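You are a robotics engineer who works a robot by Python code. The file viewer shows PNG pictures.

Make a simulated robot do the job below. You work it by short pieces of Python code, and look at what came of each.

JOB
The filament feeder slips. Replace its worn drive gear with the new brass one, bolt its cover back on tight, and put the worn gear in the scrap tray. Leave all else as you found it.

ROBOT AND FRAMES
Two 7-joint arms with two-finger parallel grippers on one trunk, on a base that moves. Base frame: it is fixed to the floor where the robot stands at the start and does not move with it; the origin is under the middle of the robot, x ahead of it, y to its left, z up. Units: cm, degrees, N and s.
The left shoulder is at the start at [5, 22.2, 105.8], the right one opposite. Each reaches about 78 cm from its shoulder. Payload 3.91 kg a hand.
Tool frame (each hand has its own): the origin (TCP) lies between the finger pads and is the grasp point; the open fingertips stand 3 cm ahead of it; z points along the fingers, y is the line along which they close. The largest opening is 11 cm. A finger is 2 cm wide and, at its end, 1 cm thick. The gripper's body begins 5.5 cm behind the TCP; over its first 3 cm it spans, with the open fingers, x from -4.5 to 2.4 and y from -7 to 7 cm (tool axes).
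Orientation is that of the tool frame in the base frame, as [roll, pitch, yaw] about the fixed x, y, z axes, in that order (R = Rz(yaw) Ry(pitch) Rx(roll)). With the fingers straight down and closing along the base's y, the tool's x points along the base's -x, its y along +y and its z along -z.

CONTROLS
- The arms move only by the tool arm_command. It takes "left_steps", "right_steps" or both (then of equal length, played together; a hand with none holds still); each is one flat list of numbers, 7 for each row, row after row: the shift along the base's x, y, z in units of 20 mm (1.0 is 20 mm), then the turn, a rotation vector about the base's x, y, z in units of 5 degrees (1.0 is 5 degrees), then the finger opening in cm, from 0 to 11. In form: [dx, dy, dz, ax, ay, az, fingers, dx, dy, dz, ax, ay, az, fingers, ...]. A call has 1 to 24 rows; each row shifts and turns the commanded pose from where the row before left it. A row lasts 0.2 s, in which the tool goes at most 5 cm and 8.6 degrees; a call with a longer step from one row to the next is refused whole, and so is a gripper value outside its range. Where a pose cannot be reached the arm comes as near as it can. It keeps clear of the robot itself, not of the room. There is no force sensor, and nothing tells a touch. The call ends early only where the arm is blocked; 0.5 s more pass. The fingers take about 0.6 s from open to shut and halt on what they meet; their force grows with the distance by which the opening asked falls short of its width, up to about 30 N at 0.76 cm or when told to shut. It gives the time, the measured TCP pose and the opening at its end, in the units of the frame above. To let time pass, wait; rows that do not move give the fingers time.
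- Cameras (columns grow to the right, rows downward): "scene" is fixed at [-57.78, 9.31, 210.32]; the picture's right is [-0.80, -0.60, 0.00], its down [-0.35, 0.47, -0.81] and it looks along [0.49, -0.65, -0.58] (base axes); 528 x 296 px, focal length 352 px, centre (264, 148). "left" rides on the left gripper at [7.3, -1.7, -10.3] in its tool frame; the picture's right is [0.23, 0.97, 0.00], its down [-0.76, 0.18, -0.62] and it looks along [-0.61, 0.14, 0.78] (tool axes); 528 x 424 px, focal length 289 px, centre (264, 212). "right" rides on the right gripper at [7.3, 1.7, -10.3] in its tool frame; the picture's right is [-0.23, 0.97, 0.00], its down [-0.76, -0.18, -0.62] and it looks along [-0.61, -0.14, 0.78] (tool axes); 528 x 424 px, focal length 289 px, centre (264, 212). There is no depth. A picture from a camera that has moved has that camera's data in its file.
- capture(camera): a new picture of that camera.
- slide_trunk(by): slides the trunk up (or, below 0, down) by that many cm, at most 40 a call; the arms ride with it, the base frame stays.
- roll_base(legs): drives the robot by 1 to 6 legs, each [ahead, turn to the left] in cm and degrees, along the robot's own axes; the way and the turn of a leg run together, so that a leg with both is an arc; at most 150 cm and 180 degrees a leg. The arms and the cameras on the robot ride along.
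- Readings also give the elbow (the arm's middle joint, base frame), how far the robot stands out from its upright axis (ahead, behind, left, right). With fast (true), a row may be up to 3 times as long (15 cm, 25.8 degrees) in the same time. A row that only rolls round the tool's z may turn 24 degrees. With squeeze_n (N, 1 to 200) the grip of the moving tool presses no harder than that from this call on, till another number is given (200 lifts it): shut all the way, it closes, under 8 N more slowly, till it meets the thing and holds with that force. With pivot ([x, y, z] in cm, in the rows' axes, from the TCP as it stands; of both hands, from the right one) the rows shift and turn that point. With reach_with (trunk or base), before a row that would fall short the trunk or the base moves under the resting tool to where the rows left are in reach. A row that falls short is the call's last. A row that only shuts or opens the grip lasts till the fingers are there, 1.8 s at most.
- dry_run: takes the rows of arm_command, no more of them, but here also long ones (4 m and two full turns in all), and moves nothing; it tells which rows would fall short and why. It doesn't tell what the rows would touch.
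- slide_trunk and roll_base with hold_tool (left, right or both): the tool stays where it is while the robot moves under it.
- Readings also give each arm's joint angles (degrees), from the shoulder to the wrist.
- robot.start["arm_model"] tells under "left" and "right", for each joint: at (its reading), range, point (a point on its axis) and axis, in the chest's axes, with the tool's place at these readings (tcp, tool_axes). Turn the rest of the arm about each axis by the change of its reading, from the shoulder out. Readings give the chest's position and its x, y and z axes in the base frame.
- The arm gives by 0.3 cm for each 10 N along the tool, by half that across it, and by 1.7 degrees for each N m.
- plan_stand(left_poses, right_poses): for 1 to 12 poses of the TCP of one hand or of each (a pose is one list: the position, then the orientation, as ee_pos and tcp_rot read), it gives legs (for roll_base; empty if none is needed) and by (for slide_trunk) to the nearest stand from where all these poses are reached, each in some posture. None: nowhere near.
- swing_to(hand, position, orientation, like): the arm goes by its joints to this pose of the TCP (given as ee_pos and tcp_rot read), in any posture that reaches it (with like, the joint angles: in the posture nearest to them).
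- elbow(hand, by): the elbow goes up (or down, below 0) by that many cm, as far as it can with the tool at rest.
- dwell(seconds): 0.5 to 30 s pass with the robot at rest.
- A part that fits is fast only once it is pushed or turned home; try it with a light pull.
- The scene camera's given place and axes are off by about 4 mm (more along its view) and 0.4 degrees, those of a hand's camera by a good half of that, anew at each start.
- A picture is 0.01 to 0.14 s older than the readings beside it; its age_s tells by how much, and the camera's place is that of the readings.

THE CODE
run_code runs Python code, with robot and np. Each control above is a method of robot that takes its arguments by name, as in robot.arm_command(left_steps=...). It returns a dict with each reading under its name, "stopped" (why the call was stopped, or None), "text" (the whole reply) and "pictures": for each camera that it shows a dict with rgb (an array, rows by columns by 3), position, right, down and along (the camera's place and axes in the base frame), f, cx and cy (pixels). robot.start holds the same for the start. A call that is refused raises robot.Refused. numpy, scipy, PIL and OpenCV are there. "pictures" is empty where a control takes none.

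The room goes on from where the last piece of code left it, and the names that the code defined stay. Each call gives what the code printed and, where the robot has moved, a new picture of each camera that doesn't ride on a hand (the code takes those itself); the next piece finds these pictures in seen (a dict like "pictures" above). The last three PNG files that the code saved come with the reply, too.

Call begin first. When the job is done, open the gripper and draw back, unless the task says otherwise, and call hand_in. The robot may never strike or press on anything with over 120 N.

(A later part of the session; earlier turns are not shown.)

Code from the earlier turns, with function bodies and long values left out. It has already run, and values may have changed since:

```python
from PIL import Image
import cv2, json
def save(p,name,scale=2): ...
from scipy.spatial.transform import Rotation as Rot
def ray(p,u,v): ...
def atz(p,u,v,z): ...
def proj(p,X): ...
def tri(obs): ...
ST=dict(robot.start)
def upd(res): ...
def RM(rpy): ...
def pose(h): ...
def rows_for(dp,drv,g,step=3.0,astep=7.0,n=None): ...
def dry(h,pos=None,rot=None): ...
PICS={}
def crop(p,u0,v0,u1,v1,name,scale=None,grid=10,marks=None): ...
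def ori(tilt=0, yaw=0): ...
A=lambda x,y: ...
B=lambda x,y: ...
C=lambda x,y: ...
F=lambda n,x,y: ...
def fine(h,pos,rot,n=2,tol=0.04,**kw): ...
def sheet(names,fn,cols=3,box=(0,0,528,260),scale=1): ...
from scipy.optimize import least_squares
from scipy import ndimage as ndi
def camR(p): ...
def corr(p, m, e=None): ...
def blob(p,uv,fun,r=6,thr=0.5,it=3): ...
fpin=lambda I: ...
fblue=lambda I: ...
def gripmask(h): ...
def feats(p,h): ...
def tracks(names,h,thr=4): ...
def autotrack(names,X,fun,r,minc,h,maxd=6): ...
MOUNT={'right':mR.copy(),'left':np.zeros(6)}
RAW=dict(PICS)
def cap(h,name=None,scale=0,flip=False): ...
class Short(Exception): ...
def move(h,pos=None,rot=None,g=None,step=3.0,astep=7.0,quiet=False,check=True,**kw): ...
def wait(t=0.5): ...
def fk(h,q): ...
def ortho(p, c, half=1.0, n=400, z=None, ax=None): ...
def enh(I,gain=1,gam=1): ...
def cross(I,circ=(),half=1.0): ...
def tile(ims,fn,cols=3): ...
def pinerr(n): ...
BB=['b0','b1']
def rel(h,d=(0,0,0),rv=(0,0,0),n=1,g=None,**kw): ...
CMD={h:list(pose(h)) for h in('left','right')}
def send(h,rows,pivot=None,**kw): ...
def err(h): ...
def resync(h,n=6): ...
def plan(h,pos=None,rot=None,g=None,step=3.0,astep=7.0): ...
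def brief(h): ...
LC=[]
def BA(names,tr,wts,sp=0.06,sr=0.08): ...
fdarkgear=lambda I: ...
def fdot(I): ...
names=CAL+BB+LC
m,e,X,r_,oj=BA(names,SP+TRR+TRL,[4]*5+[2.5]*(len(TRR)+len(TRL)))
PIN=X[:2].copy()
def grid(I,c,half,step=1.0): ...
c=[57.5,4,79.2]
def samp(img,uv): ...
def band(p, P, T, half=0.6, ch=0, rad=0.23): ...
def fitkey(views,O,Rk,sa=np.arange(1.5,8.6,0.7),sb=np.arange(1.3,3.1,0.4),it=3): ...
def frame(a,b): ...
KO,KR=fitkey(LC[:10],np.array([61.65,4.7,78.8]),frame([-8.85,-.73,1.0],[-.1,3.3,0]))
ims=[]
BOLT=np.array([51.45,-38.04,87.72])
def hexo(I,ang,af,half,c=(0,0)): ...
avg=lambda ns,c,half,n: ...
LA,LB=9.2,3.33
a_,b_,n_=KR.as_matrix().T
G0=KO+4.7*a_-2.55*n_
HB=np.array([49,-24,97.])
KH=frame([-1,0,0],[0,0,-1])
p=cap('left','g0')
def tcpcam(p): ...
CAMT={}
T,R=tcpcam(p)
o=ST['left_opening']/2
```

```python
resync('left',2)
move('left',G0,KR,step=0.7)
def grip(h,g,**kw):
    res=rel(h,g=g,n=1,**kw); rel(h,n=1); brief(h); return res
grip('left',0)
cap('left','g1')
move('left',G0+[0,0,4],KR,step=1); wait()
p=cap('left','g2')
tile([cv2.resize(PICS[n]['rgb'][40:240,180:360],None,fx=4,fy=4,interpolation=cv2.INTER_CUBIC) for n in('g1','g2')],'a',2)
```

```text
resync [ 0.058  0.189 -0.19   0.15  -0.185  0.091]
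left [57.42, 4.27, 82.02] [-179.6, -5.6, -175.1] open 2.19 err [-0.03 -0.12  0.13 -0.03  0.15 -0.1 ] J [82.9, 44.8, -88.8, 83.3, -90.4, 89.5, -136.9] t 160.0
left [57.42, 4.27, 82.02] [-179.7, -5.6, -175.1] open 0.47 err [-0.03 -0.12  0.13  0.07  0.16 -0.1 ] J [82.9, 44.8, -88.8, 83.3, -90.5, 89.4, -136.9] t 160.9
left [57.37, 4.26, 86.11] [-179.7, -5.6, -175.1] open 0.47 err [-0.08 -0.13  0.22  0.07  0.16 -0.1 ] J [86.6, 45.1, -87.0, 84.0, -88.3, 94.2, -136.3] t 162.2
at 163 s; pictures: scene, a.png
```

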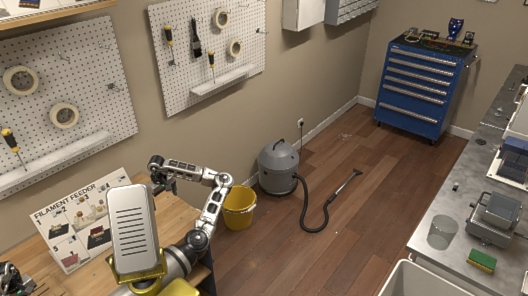

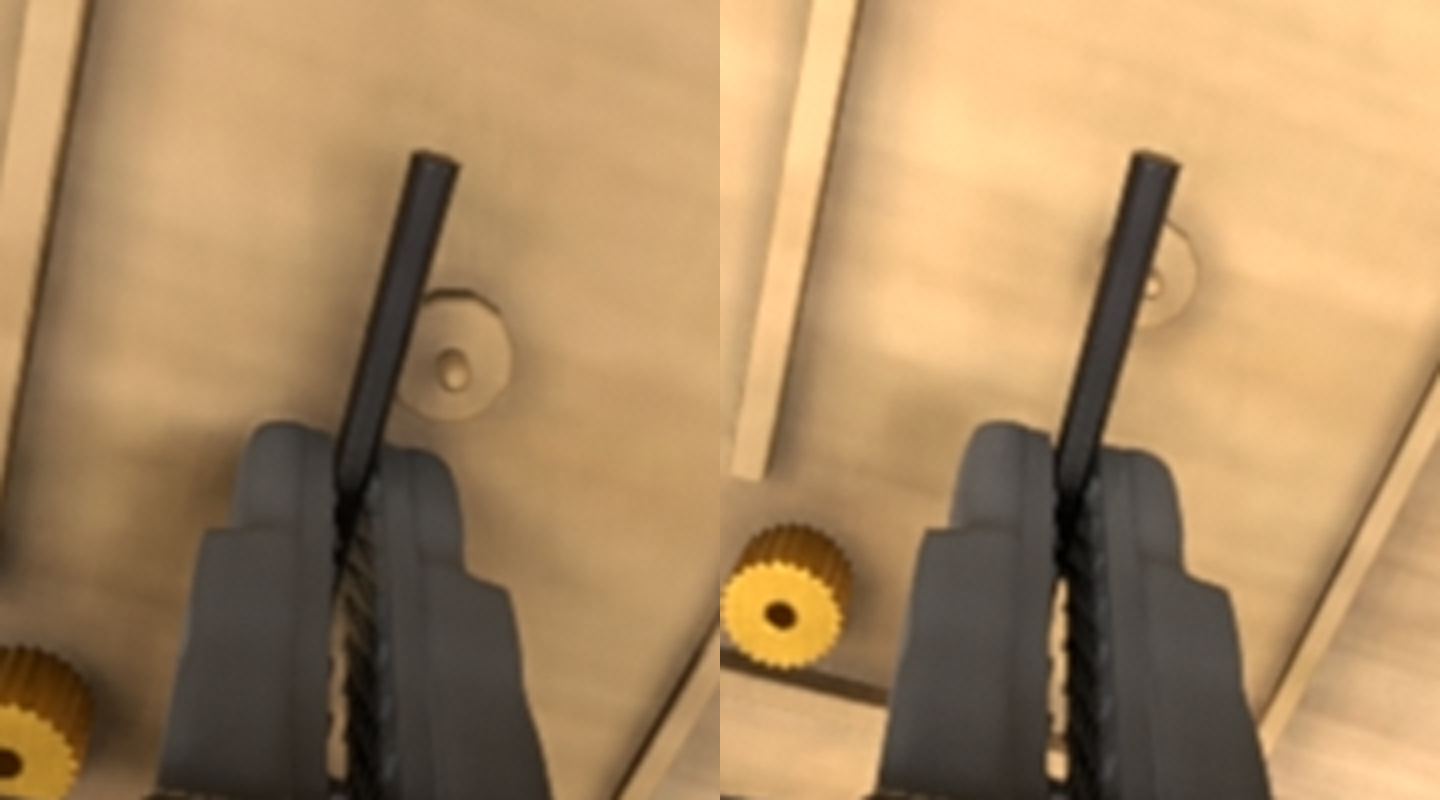

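```python
move('left',[52,-2,98],KR)
HL=HB+KH.apply([4.7,0,-2.55])
move('left',HL,KH)
move('right',[49,-36,105],ori(0,-60))
wait(); cap('right','h0')
move('right',[49,-28,106],ori(0,-120)); wait(); cap('right','h1')
move('right',[49,-27,105],ori(0,-180)); wait(); cap('right','h2')
cap('left','h3')
sheet(['h0','h1','h2','h3'],'a',2,scale=1.5)
```

```text
left [52.2, -2.12, 98.14] [-179.7, -5.6, -175.0] open 0.47 err [ 0.2  -0.12  0.14  0.07  0.16 -0.  ] J [101.0, 42.5, -84.9, 95.9, -75.4, 104.1, -119.6] t 164.1
left [44.37, -21.74, 96.98] [-89.9, 0.1, -179.7] open 0.47 err [ 0.07 -0.29 -0.02 -0.1  -0.1   0.3 ] J [47.8, 47.0, -60.1, 120.2, -45.4, 28.7, -157.7] t 167.1
right [49.0, -36.2, 105.02] [-179.7, 0.1, 120.0] open 10.99 err [ 0.   -0.2   0.02 -0.24  0.21 -0.  ] J [117.1, 39.4, -90.7, 100.8, -65.9, 102.3, -55.8] t 169.3
right [49.22, -27.95, 106.0] [-179.9, 0.3, 60.1] open 10.99 err [ 0.22  0.05 -0.   -0.21  0.24  0.1 ] J [122.7, 25.0, -96.7, 93.4, -60.0, 95.8, 8.4] t 172.0
right [48.99, -27.15, 104.91] [180.0, 0.0, -0.3] open 10.99 err [-0.01 -0.15 -0.09  0.   -0.   -0.3 ] J [129.8, 22.5, -107.3, 94.1, -53.7, 87.9, 65.9] t 174.6
at 175 s; pictures: scene, a.png
```

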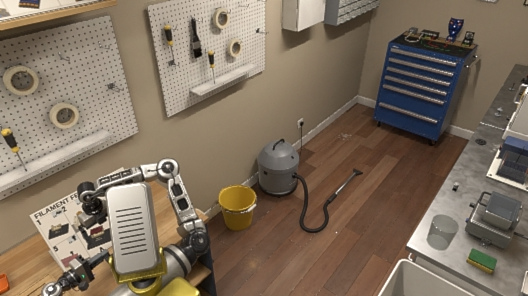

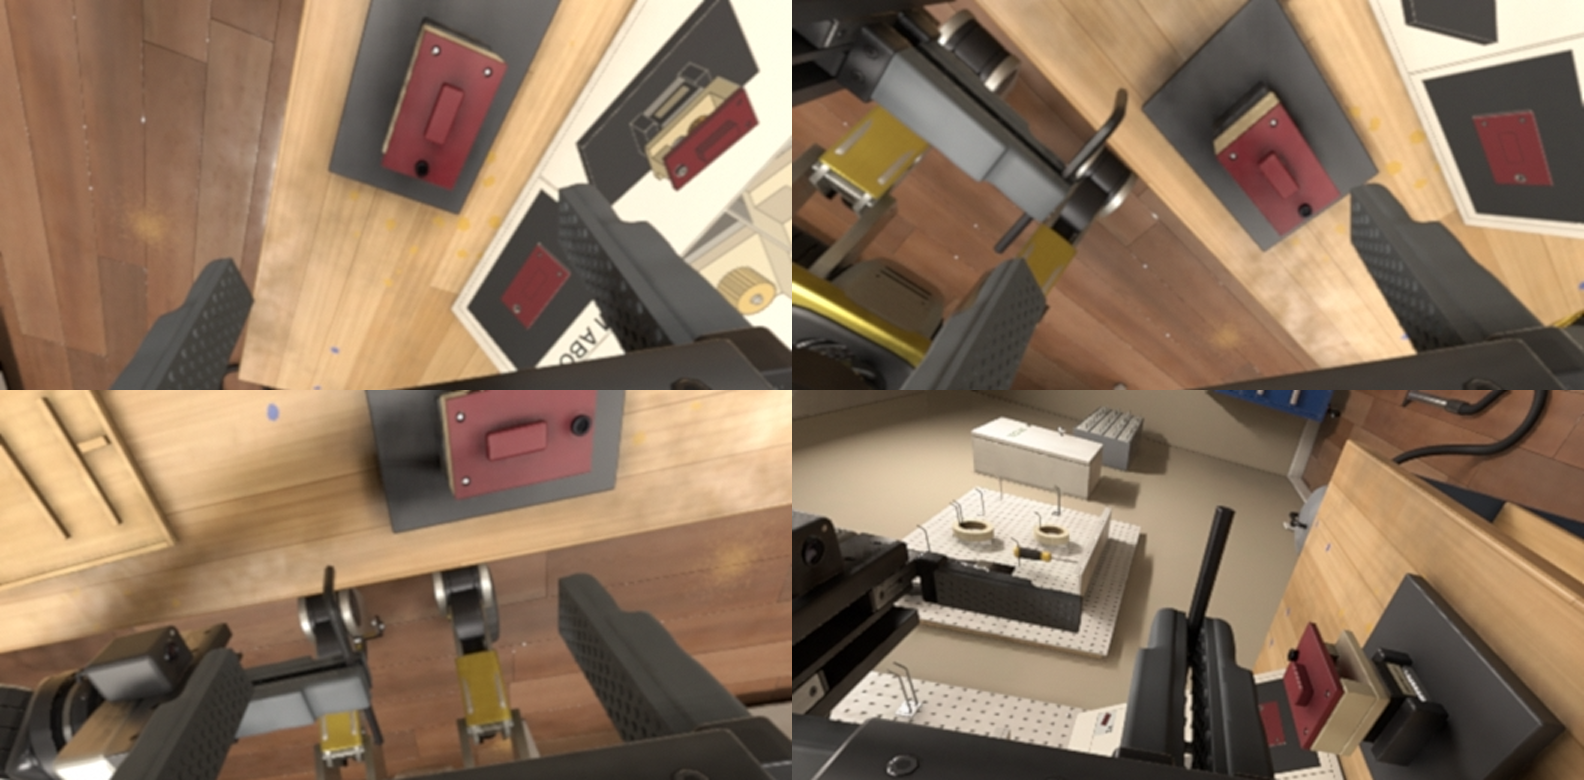

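```python
resync('left',3)
HB=np.array([54,-22,97.]); HL=HB+KH.apply([4.7,0,-2.55])
move('left',HL,KH)
HV=[]
for i,(p_,y_) in enumerate([([55,-25,104],-180),([57,-24,103.5],-215),([56,-25,104],-250),([56,-25,104],-140)]):
    if i==3: move('right',[55,-25,104],ori(0,-190),quiet=True)
    move('right',p_,ori(0,y_)); wait(); n='h%d'%(4+i); cap('right',n); HV.append(n)
sheet(HV,'a',2,scale=1.5)
ims=[]
for n in HV:
    p=PICS[n]; uv=proj(p,HB); u,v=int(uv[0]),max(int(uv[1]),60)
    crop(p,u-70,v-60,u+70,v+80,'t',scale=4,marks=[HB+KH.apply(l_) for l_ in([0,0,0],[2,0,0],[3.7,0,0],[LA,0,0],[0,2,0],[0,LB,0])]); ims.append(np.array(Image.open('t.png')))
tile(ims,'b',2)
import os; os.remove('t.png')
```

```text
resync [ 0.063 -0.179  0.112  0.013  0.072  0.063]
left [49.37, -19.47, 96.98] [-90.3, 0.0, 179.7] open 0.47 err [ 0.07 -0.02 -0.02  0.3  -0.   -0.3 ] J [46.6, 43.4, -52.5, 108.8, -43.6, 40.7, -159.5] t 176.0
right [54.99, -25.07, 104.19] [180.0, 0.2, -0.1] open 10.99 err [-0.01 -0.07  0.19  0.    0.2  -0.1 ] J [123.8, 13.9, -108.0, 76.5, -56.1, 90.1, 57.8] t 177.1
right [57.05, -24.14, 103.77] [-179.6, 0.0, -34.9] open 10.99 err [ 0.05 -0.14  0.27  0.33 -0.23  0.1 ] J [125.1, 9.3, -114.2, 70.2, -51.8, 87.2, 87.8] t 179.2
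right [55.85, -24.98, 104.15] [-179.4, -0.1, -70.3] open 10.99 err [-0.15  0.02  0.15  0.11 -0.6  -0.3 ] J [129.9, 10.4, -119.1, 74.5, -47.2, 84.1, 122.2] t 181.0
right [56.11, -25.14, 104.11] [-179.9, -0.1, 40.2] open 10.99 err [ 0.11 -0.14  0.11  0.14 -0.01  0.2 ] J [119.1, 14.2, -101.9, 73.8, -61.7, 93.9, 17.6] t 185.6
t origin 152 96 scale 4
t origin 205 123 scale 4
t origin 217 116 scale 4
t origin 134 81 scale 4
at 186 s; pictures: scene, a.png, b.png
```

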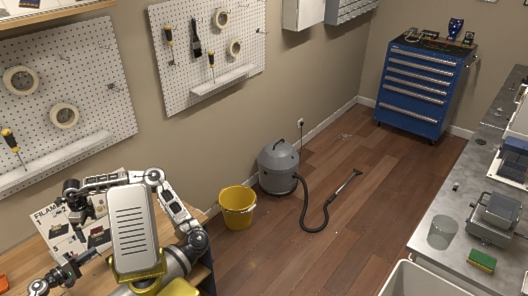

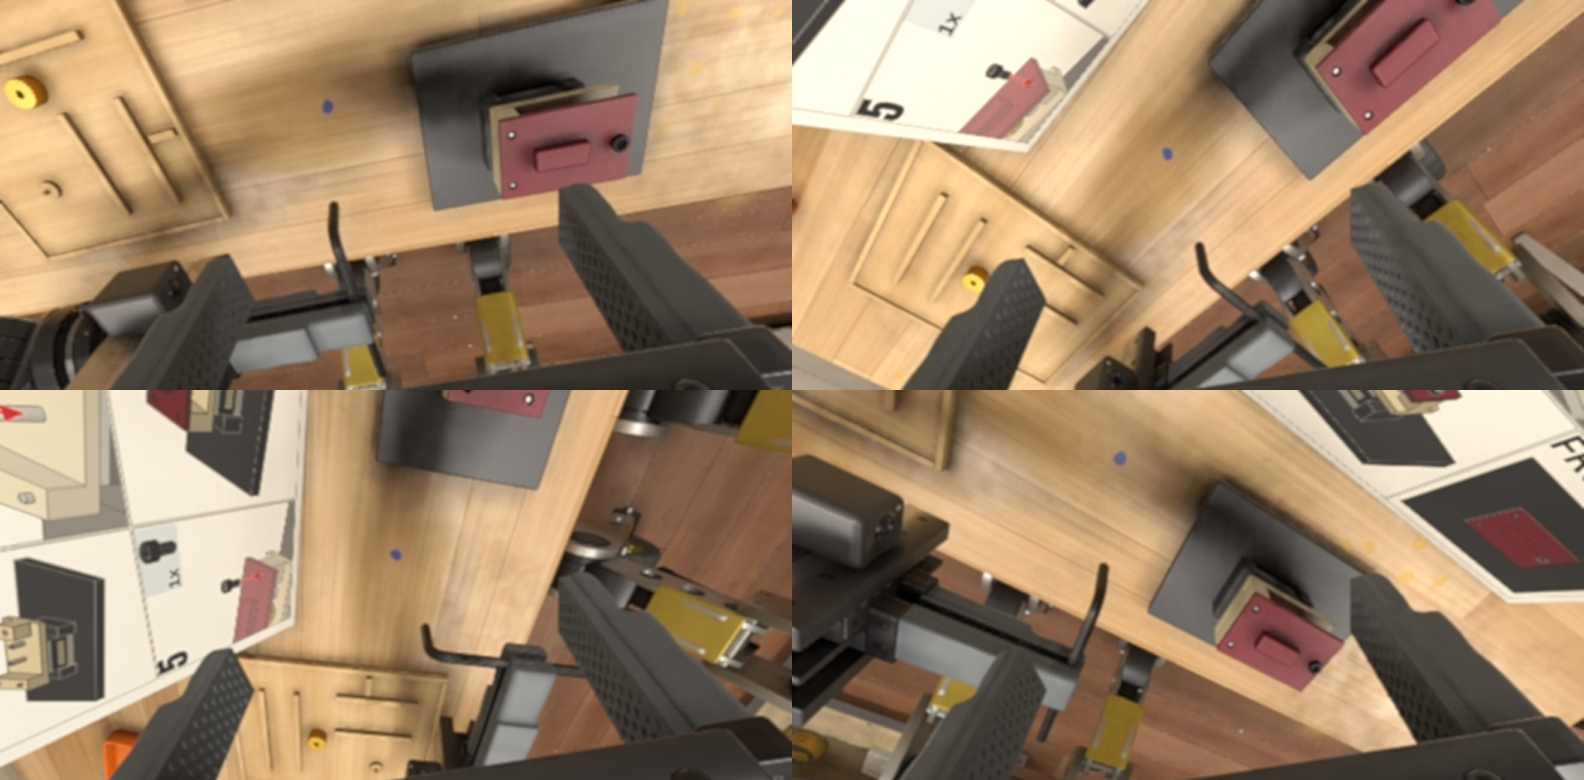

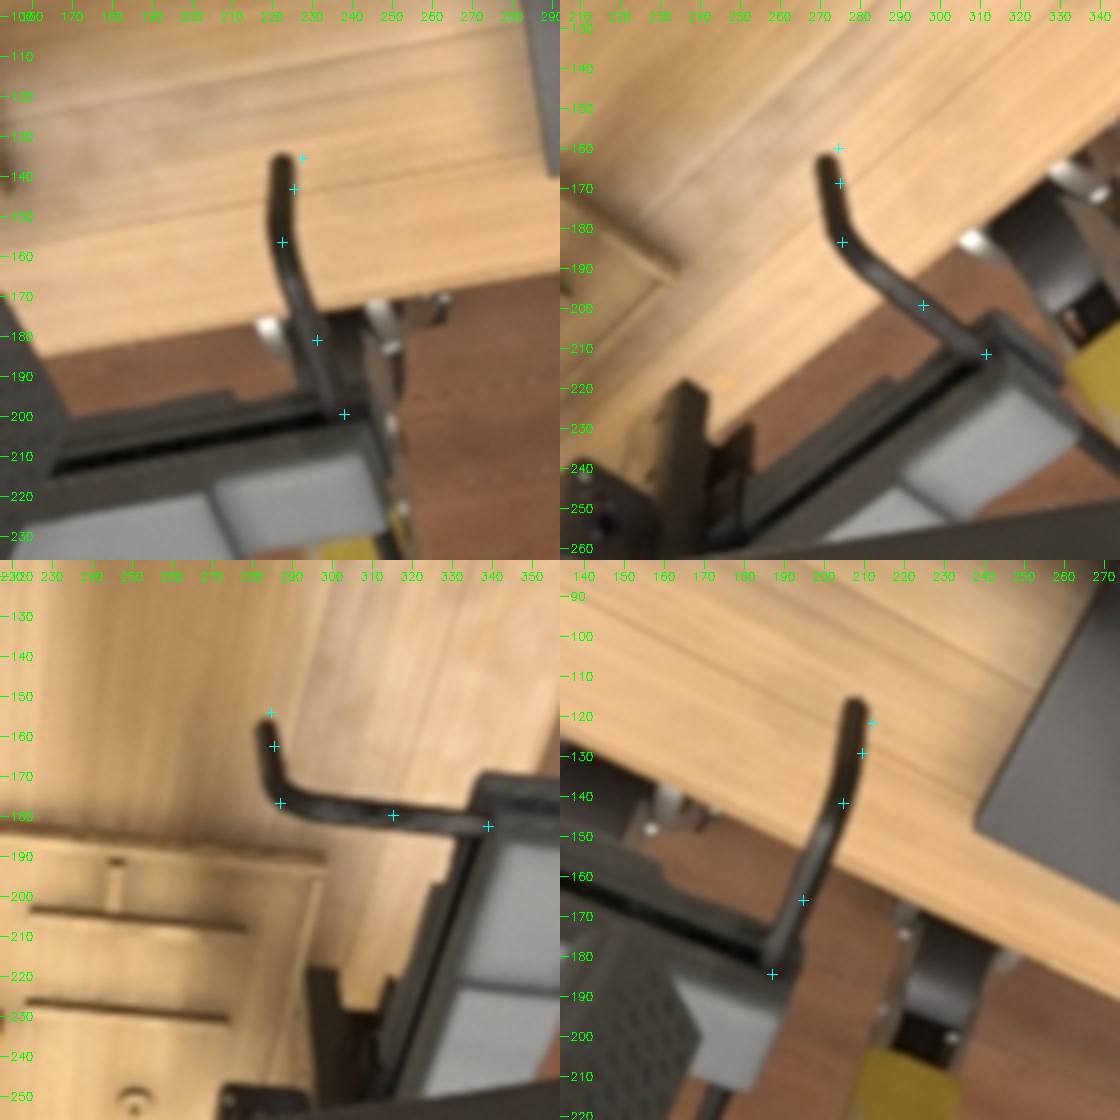

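```python
KO,KR=fitkey(HV,HB+[0,0.1,0],frame([-1,0,0],[0,0.05,-1]),sa=np.arange(1.1,3.2,0.3),sb=np.arange(1.1,3.1,0.3),it=4)
resync('right',5)
move('right',[55,-24,104],ori(0,-180),g=2.6)
a_,b_,n_=KR.as_matrix().T
RG=Rot.from_matrix(np.stack([-a_,np.cross(b_,-a_),b_],1)); print(RG.as_euler('xyz',degrees=True))
GT=KO-RG.apply([0.65,0,1.9]); print(GT)
dry('right',GT,RG)
```

```text
O [ 54.006 -21.961  97.03 ] a [-1.    -0.005 -0.012] b [ 0.012  0.093 -0.996] n 50 res 0.15469462706455947 width [0.444 0.491 0.537]
resync [-0.004 -0.074  0.152  0.148 -0.174  0.04 ]
right [55.02, -24.04, 103.98] [179.9, 0.3, 0.1] open 2.63 err [ 0.02 -0.04 -0.02 -0.1   0.3   0.1 ] J [123.2, 12.3, -107.5, 75.3, -56.2, 90.2, 58.2] t 187.6
[-174.661   -0.691    0.275]
[ 53.334 -22.141  98.914]
every row is in reach
at 188 s; pictures: scene
```

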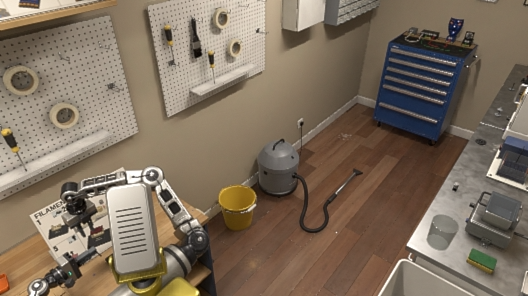

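```python
move('right',GT-3.5*b_,RG); move('right',GT,RG,step=0.8); wait()
p=cap('right','g3'); cap('left','g4')
T,R=tcpcam(p); print(T,R.inv().apply(KO-T))
crop(p,190,90,350,260,'a',marks=[KO,KO+LB*b_]+[T+R.apply([x,y,3]) for x in(-1,1) for y in(-1.3,1.3)])
save(PICS['g4'],'b.png',1.5)
```

```text
right [53.37, -22.29, 102.42] [-174.6, -0.5, 0.4] open 2.63 err [0.08 0.18 0.02 0.06 0.19 0.13] J [122.2, 15.2, -106.1, 82.9, -56.5, 82.9, 62.3] t 188.2
right [53.29, -22.16, 98.74] [-174.5, -0.4, 0.3] open 2.63 err [-0.04 -0.02 -0.17  0.16  0.29  0.03] J [119.1, 15.4, -107.8, 85.9, -59.1, 78.6, 64.0] t 189.6
[ 53.434 -22.133  98.912] [0.563 0.016 1.892]
a origin 190 90 scale 5
at 190 s; pictures: scene, a.png, b.png
```

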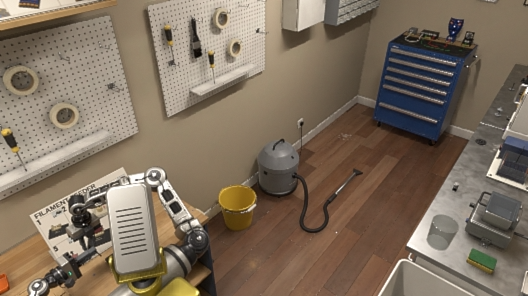

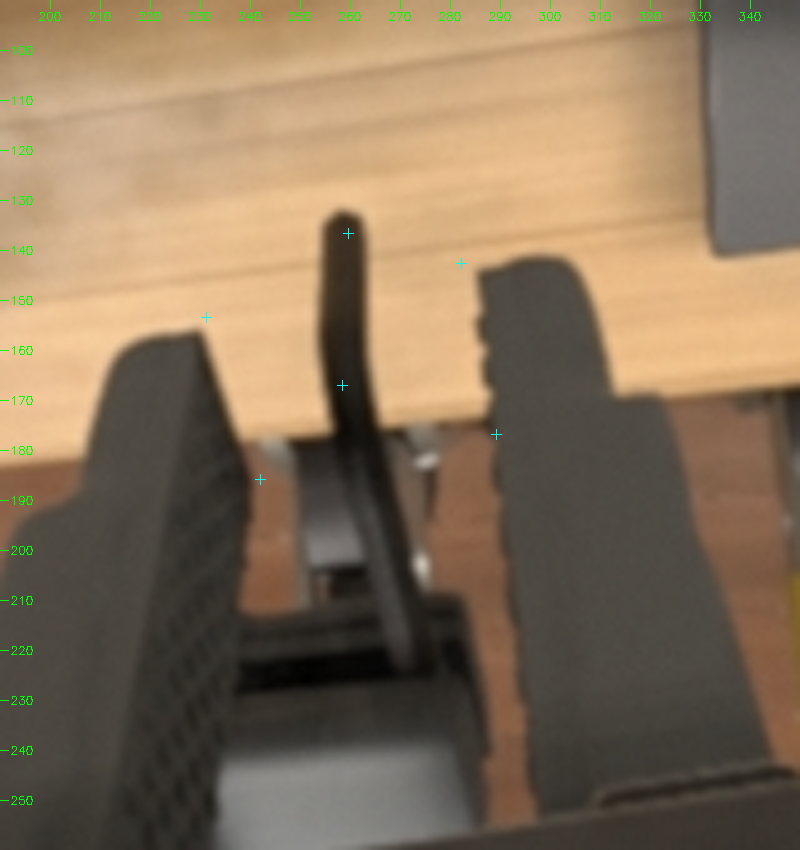

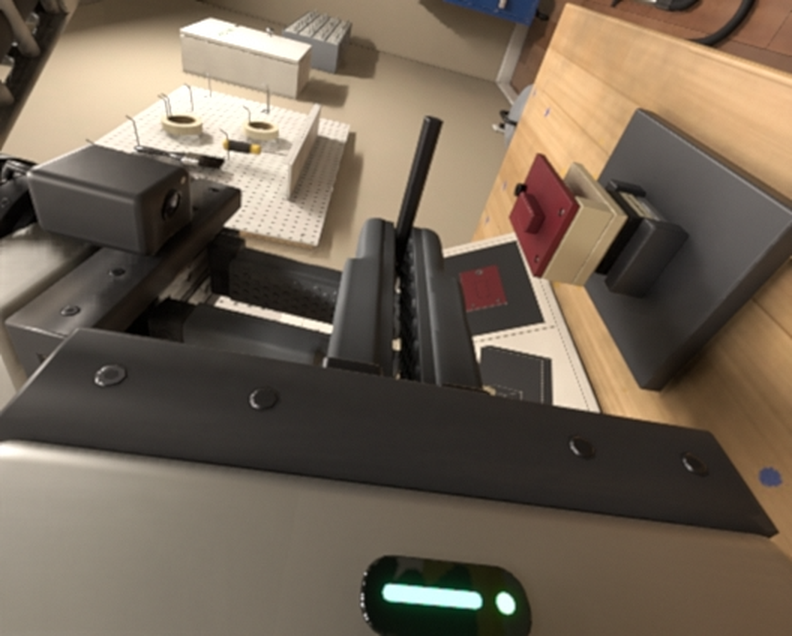

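```python
grip('right',0); cap('right','g5')
grip('left',2.5)
move('left',CMD['left'][0]+[0,7,0],step=1.5)
wait(); cap('right','g6'); cap('left','g7')
tile([cv2.resize(PICS[n]['rgb'][90:260,190:350],None,fx=4,fy=4,interpolation=cv2.INTER_CUBIC) for n in('g5','g6')],'a',2)
save(PICS['g7'],'b.png',2)
```

```text
right [53.3, -22.18, 98.75] [-174.4, -0.4, 0.3] open 0.44 err [-0.03 -0.04 -0.16  0.26  0.29  0.03] J [119.1, 15.5, -107.8, 85.9, -59.1, 78.6, 64.1] t 190.9
left [49.36, -19.47, 96.94] [-90.2, 0.0, 179.8] open 2.48 err [ 0.06 -0.02 -0.06  0.2  -0.   -0.2 ] J [46.4, 43.4, -52.5, 108.8, -43.6, 40.6, -159.6] t 191.8
left [49.11, -12.39, 96.9] [-90.3, 0.0, 179.8] open 2.48 err [-0.19  0.06 -0.1   0.3  -0.   -0.2 ] J [35.6, 49.1, -37.2, 108.3, -41.4, 52.9, -161.1] t 193.3
at 194 s; pictures: scene, a.png, b.png
```

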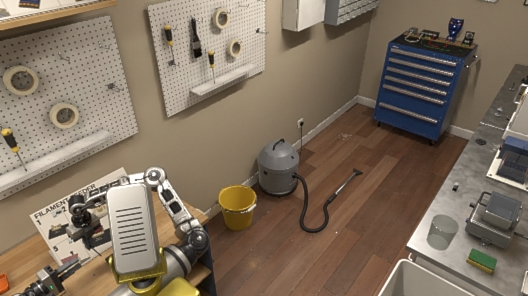

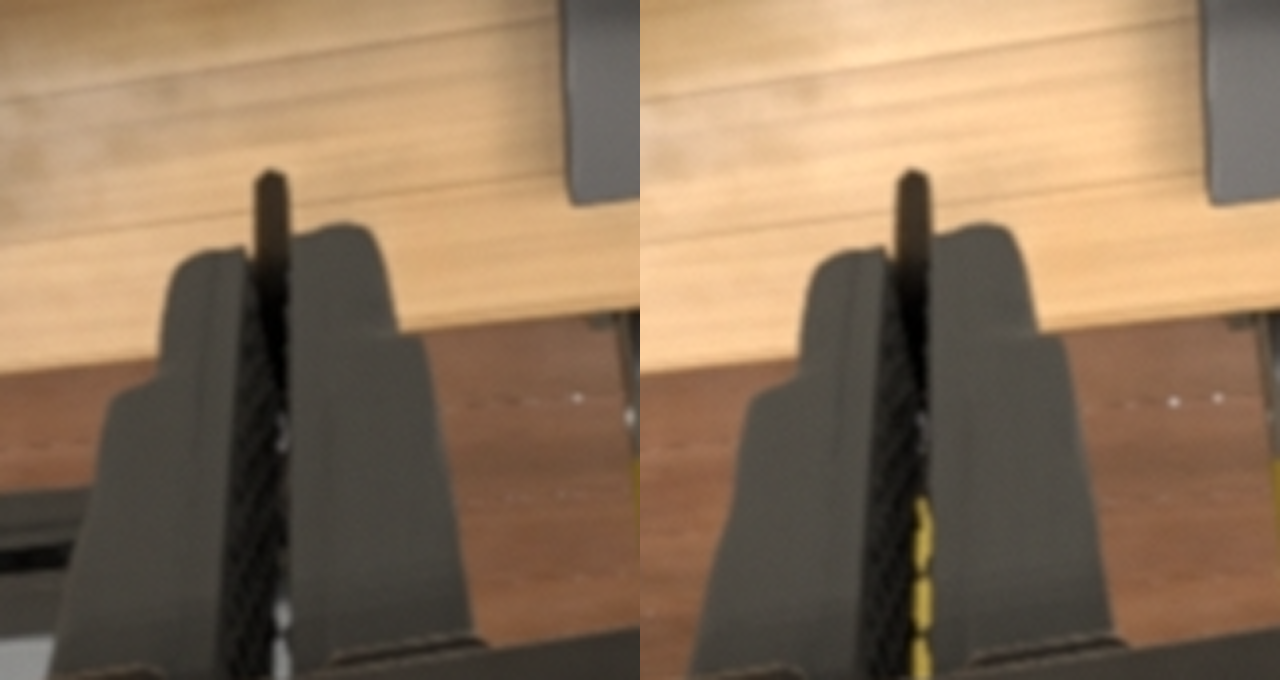

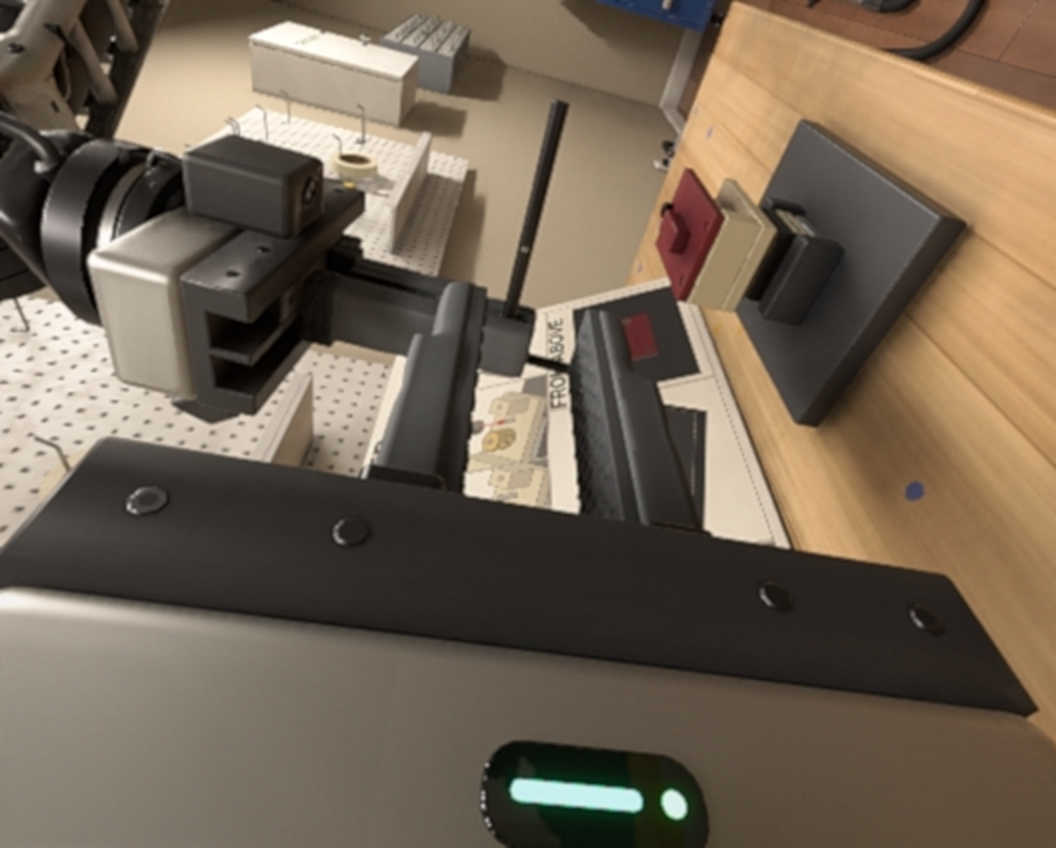

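```python
def side(az,down=0):
    z=np.array([np.cos(np.radians(az))*np.cos(np.radians(down)),np.sin(np.radians(az))*np.cos(np.radians(down)),-np.sin(np.radians(down))]); x=np.array([0,0,1.]); x-=z*(z@x); x/=np.linalg.norm(x)
    return Rot.from_matrix(np.stack([x,np.cross(z,x),z],1))
TIP=np.array([0.57,0.0,5.22])
def keypose(tip,yaw): 
    R=ori(0,yaw); return np.array(tip)-R.apply(TIP),R
move('right',*keypose(BOLT+[0,0,6],-180))
move('left',[44,-14,93],side(-55,10),g=4)
dry('left',[43.5,-29.8,84.5],side(-45,3))
```

```text
right [50.87, -38.09, 98.82] [-179.8, 0.4, 0.0] open 0.44 err [-0.01 -0.05 -0.12  0.2   0.4  -0.  ] J [126.5, 40.2, -115.2, 103.3, -63.1, 84.3, 55.9] t 195.5
left [43.97, -13.98, 92.79] [179.6, -80.0, -54.7] open 3.97 err [-0.03  0.02 -0.21 -0.04  0.06 -0.09] J [55.5, 69.4, -81.7, 142.9, -9.9, -18.8, -104.1] t 199.0
every row is in reach
at 199 s; pictures: scene
```

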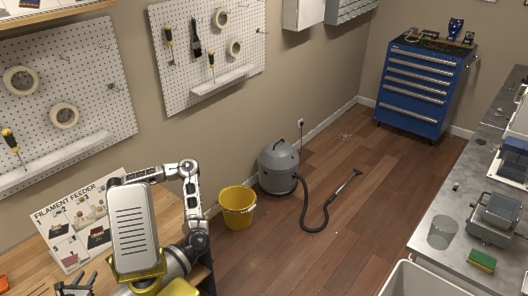

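```python
print(ST['left_elbow'],fk('left',ST['left_joint angles'])[2])
move('left',[42,-27,90],side(-45,5),g=1.0); print(ST['left_elbow'])
move('left',[43.3,-29.6,84.8],side(-45,4),step=1.5); print(ST['left_elbow'])
wait(); cap('left','s0',2,flip=True); cap('right','t0',2)
```

```text
[23.2, 28.53, 99.41] [array([ 13.361,  -5.279, 106.23 ]), array([ 13.32 ,   1.162, 106.23 ]), array([ 15.853,   9.53 , 104.452]), array([23.463, 28.396, 99.494]), array([27.771, 20.18 , 97.816]), array([33.347,  1.481, 96.134]), array([36.443, -2.965, 95.185])]
left [42.23, -27.09, 89.84] [179.9, -85.1, -45.1] open 0.93 err [ 0.23 -0.09 -0.16 -0.08 -0.06 -0.2 ] J [38.5, 30.5, -82.8, 135.3, -28.3, -53.2, -112.7] t 200.5
[29.99, 14.4, 85.51]
left [43.19, -29.54, 84.55] [178.9, -86.2, -44.0] open 0.93 err [-0.11  0.06 -0.25 -0.19 -0.09 -0.1 ] J [33.4, 26.2, -84.6, 122.8, -40.5, -45.8, -105.1] t 201.7
[28.35, 12.59, 83.4]
at 202 s; pictures: scene, s0.png, t0.png
```

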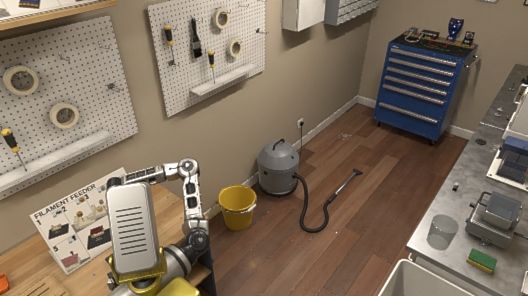

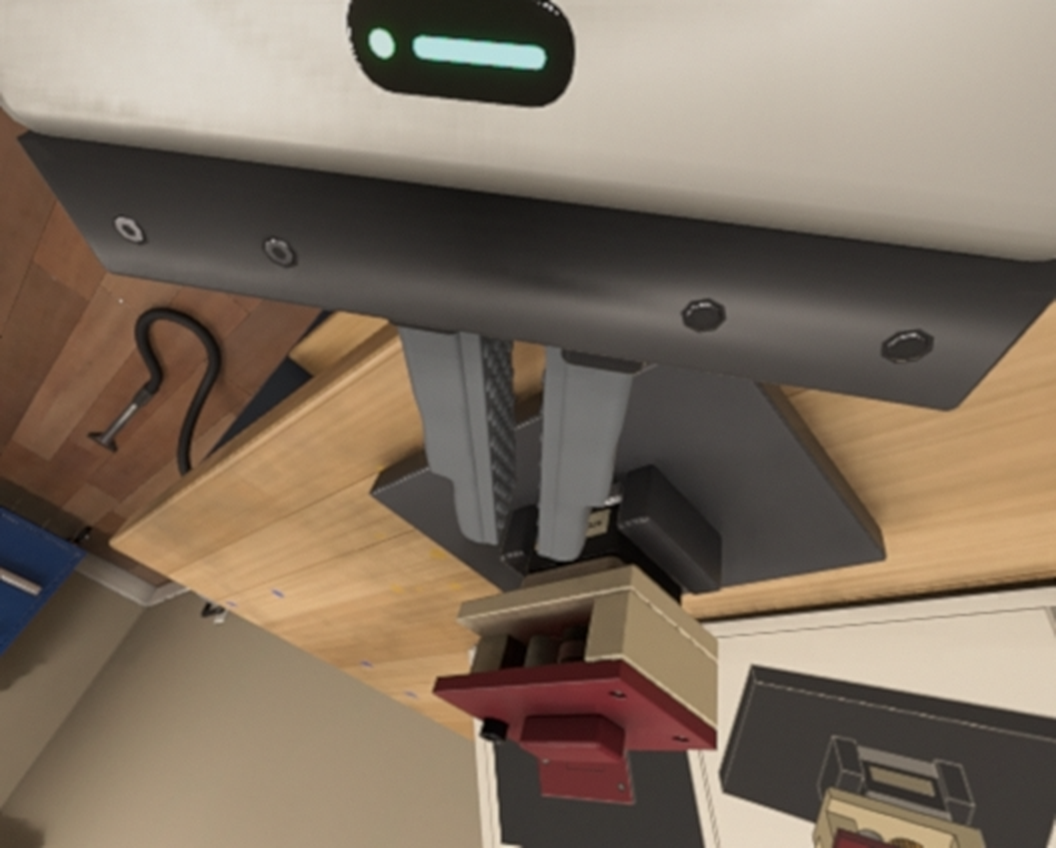

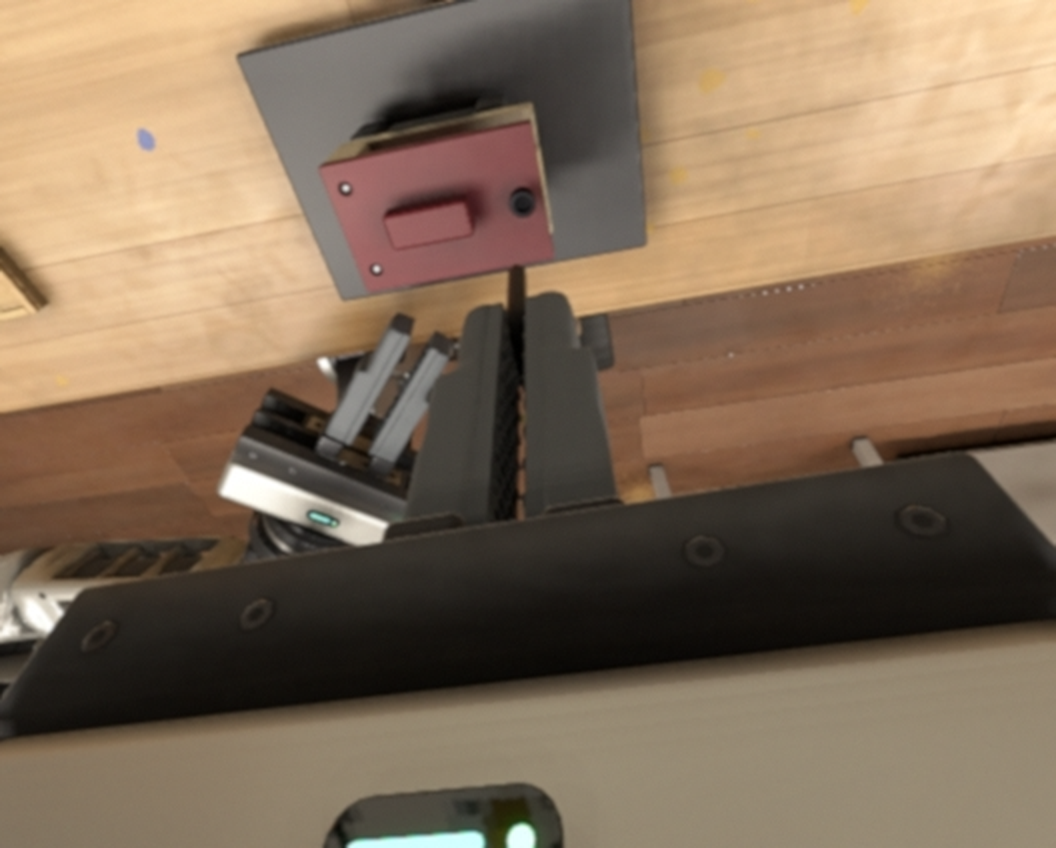

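```python
move('left',[44.6,-29.0,85.8],side(-48,-3),step=1.5); print(ST['left_elbow'])
YAW0=5-240   # long arm direction = yaw (mod 60 = 5)
resync('right',4)
move('right',*keypose(BOLT+[0,0,3],YAW0))
move('right',*keypose(BOLT+[0,0,1],YAW0),step=1); wait()
def loc(p,pts,verbose=True):
    # shift the camera in x,y so that the known marks fit
    ds=[]
    for X_,fun,r_,minc in pts:
        uv=proj(p,X_)
        if not(10<uv[0]<518 and 10<uv[1]<414): continue
        b=blob(p,uv,fun,r_)
        if b and b[2]>minc and np.hypot(b[0]-uv[0],b[1]-uv[1])<7: ds.append(X_-atz(p,b[0],b[1],X_[2]))
    q=dict(p)
    if ds: q['position']=p['position']+np.mean(ds,0)
    if verbose: print('loc',np.array(ds)[:,:2].round(2).tolist() if ds else None)
    return q
MK=[(PIN[0],fpin,8,40),(PIN[1],fpin,8,40)]
def sideview(p,c,half=1.5,n=500):
    d=np.array(c)-p['position']; d[2]=0; d/=np.linalg.norm(d); ex=np.array([d[1],-d[0],0]); return ortho(p,c,half,n,ax=(ex,np.array([0,0,-1.]))),ex
def ticks(I,half,step=0.5):
    I=I.copy(); n=I.shape[0]
    for t in np.arange(-np.floor(half/step)*step,half,step):
        q=int(round(n/2+t/half*n/2)); col=(0,255,0) if abs(t)<1e-6 else (0,140,0)
        for k in range(0,n,8): I[k:k+2,min(q,n-1)]=col; I[min(q,n-1),k:k+2]=col
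    return I
def look(name,c=None,gain=2.2,fn='a',half=1.5):
    c=BOLT if c is None else c
    pr=loc(cap('right',name+'r'),MK); PICS[name+'r']=pr; pl=cap('left',name+'l')
    T,R=tcpcam(pr); print('tip by cam',T+R.apply(TIP)-BOLT,'open',ST['right_opening'])
    I,ex=sideview(pl,c,half); print('side right =',ex)
    tile([ticks(enh(ortho(pr,c,half,500),gain),half),ticks(enh(I,gain*0.7),half)],fn,2)
    return pr,pl
pr,pl=look('i0'); save(pl,'b.png',2); save(pr,'c.png',2)
```

```text
left [44.59, -29.1, 85.64] [1.0, -87.0, 131.1] open 0.93 err [-0.01 -0.1  -0.16 -0.03  0.04  0.1 ] J [31.4, 28.3, -80.7, 119.9, -51.5, -35.8, -95.6] t 203.0
[27.65, 13.64, 83.39]
resync [-0.03  -0.037 -0.155  0.194  0.319  0.02 ]
right [51.16, -37.57, 95.94] [179.9, 0.2, -55.0] open 0.44 err [0.04 0.   0.   0.11 0.2  0.  ] J [128.7, 36.9, -123.5, 104.4, -62.0, 76.3, 110.3] t 205.0
right [51.15, -37.46, 94.06] [-180.0, 0.1, -54.7] open 0.44 err [0.03 0.11 0.12 0.08 0.06 0.3 ] J [126.6, 36.9, -124.4, 105.4, -64.0, 73.8, 111.1] t 205.7
loc [[-0.0, -0.13]]
tip by cam [0.114 0.085 1.007] open 0.44
side right = [-0.821 -0.572  0.   ]
at 206 s; pictures: scene, a.png, b.png, c.png
```

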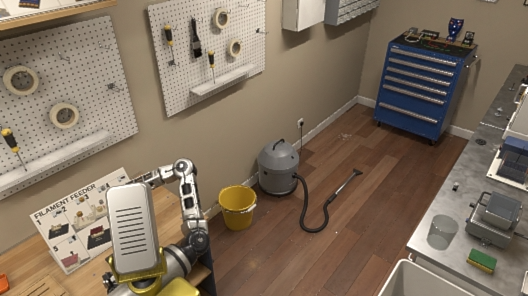

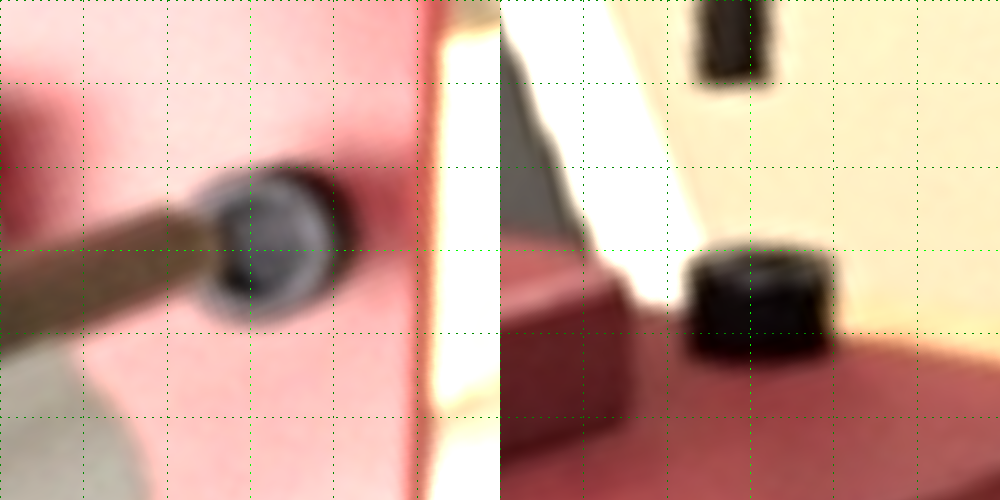

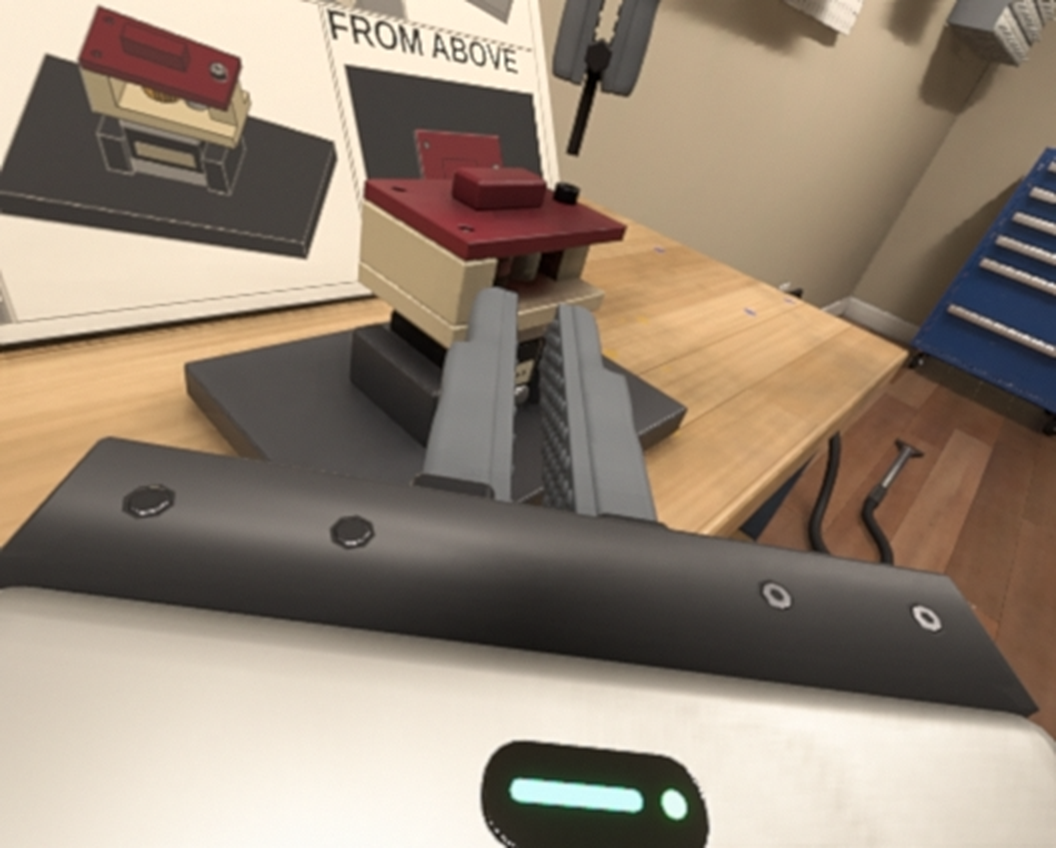

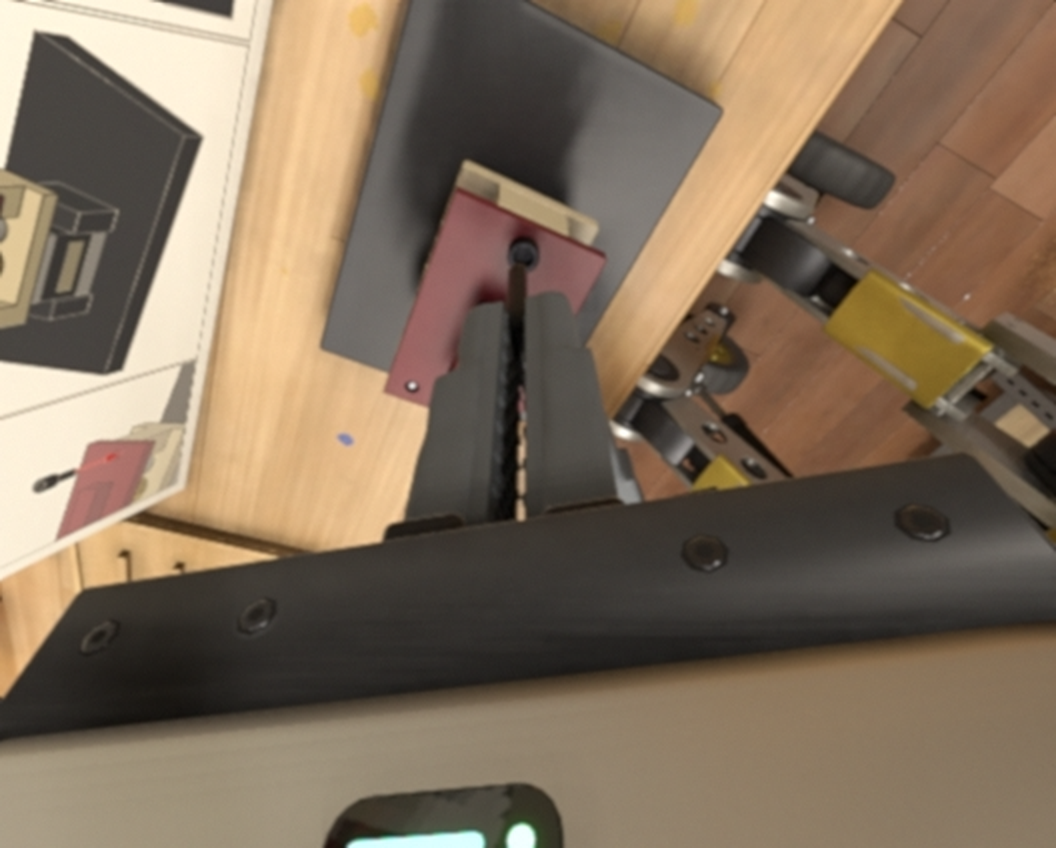

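```python
rel('right',(-0.16,-0.03,-0.8),n=3); wait(); brief('right')
pr,pl=look('i1',half=1.0)
```

```text
right [51.02, -37.51, 93.05] [-180.0, 0.1, -54.8] open 0.44 err [ 0.06  0.09 -0.09  0.08  0.06  0.2 ] J [125.9, 37.2, -125.0, 106.3, -65.1, 72.7, 111.6] t 207.6
loc [[0.02, -0.04]]
tip by cam [-0.052 -0.037  0.102] open 0.44
side right = [-0.821 -0.572  0.   ]
at 208 s; pictures: scene, a.png
```

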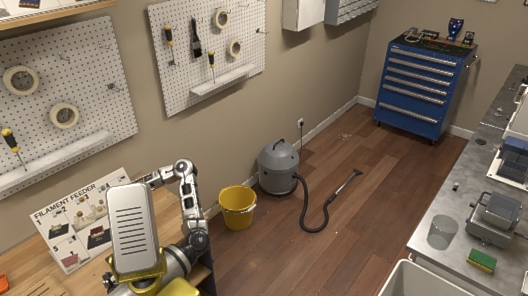

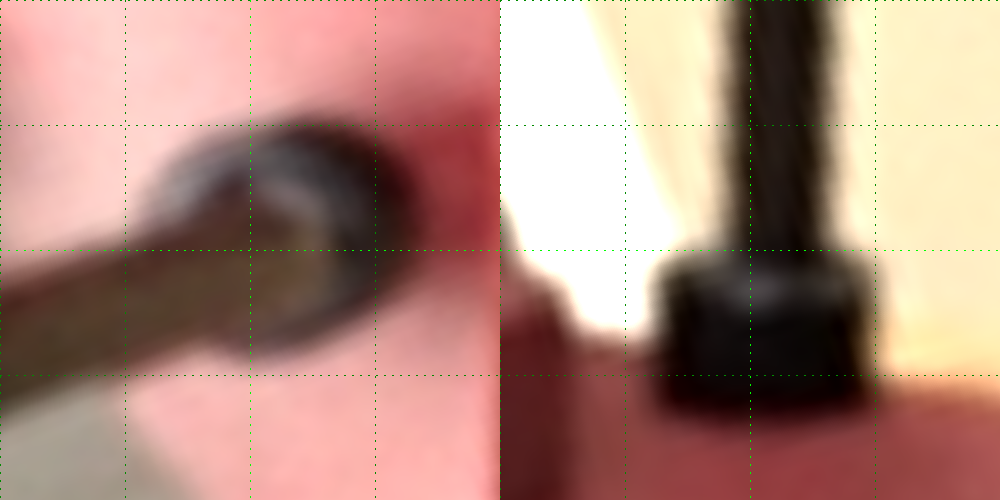

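```python
rel('right',(0.06,0.06,0),n=1)
rel('right',(0,0,-0.5),n=3); wait(); brief('right')
pr,pl=look('i2',half=1.0)
def sidecmp(ns,fn,c=None,half=2.5):
    tile([ticks(enh(sideview(PICS[n],BOLT+[0,0,1.2] if c is None else c,half,500)[0],1.5),half) for n in ns],fn,min(3,len(ns)))
sidecmp(['i0l','i1l','i2l'],'b')
```

```text
right [50.86, -37.58, 92.59] [-180.0, 0.1, -54.8] open 0.44 err [-0.16 -0.04 -0.05  0.08  0.06  0.2 ] J [125.4, 37.0, -125.2, 106.3, -65.6, 72.2, 111.9] t 209.6
loc [[0.14, -0.16]]
tip by cam [-0.021  0.014 -0.304] open 0.44
side right = [-0.82  -0.572  0.   ]
at 210 s; pictures: scene, a.png, b.png
```

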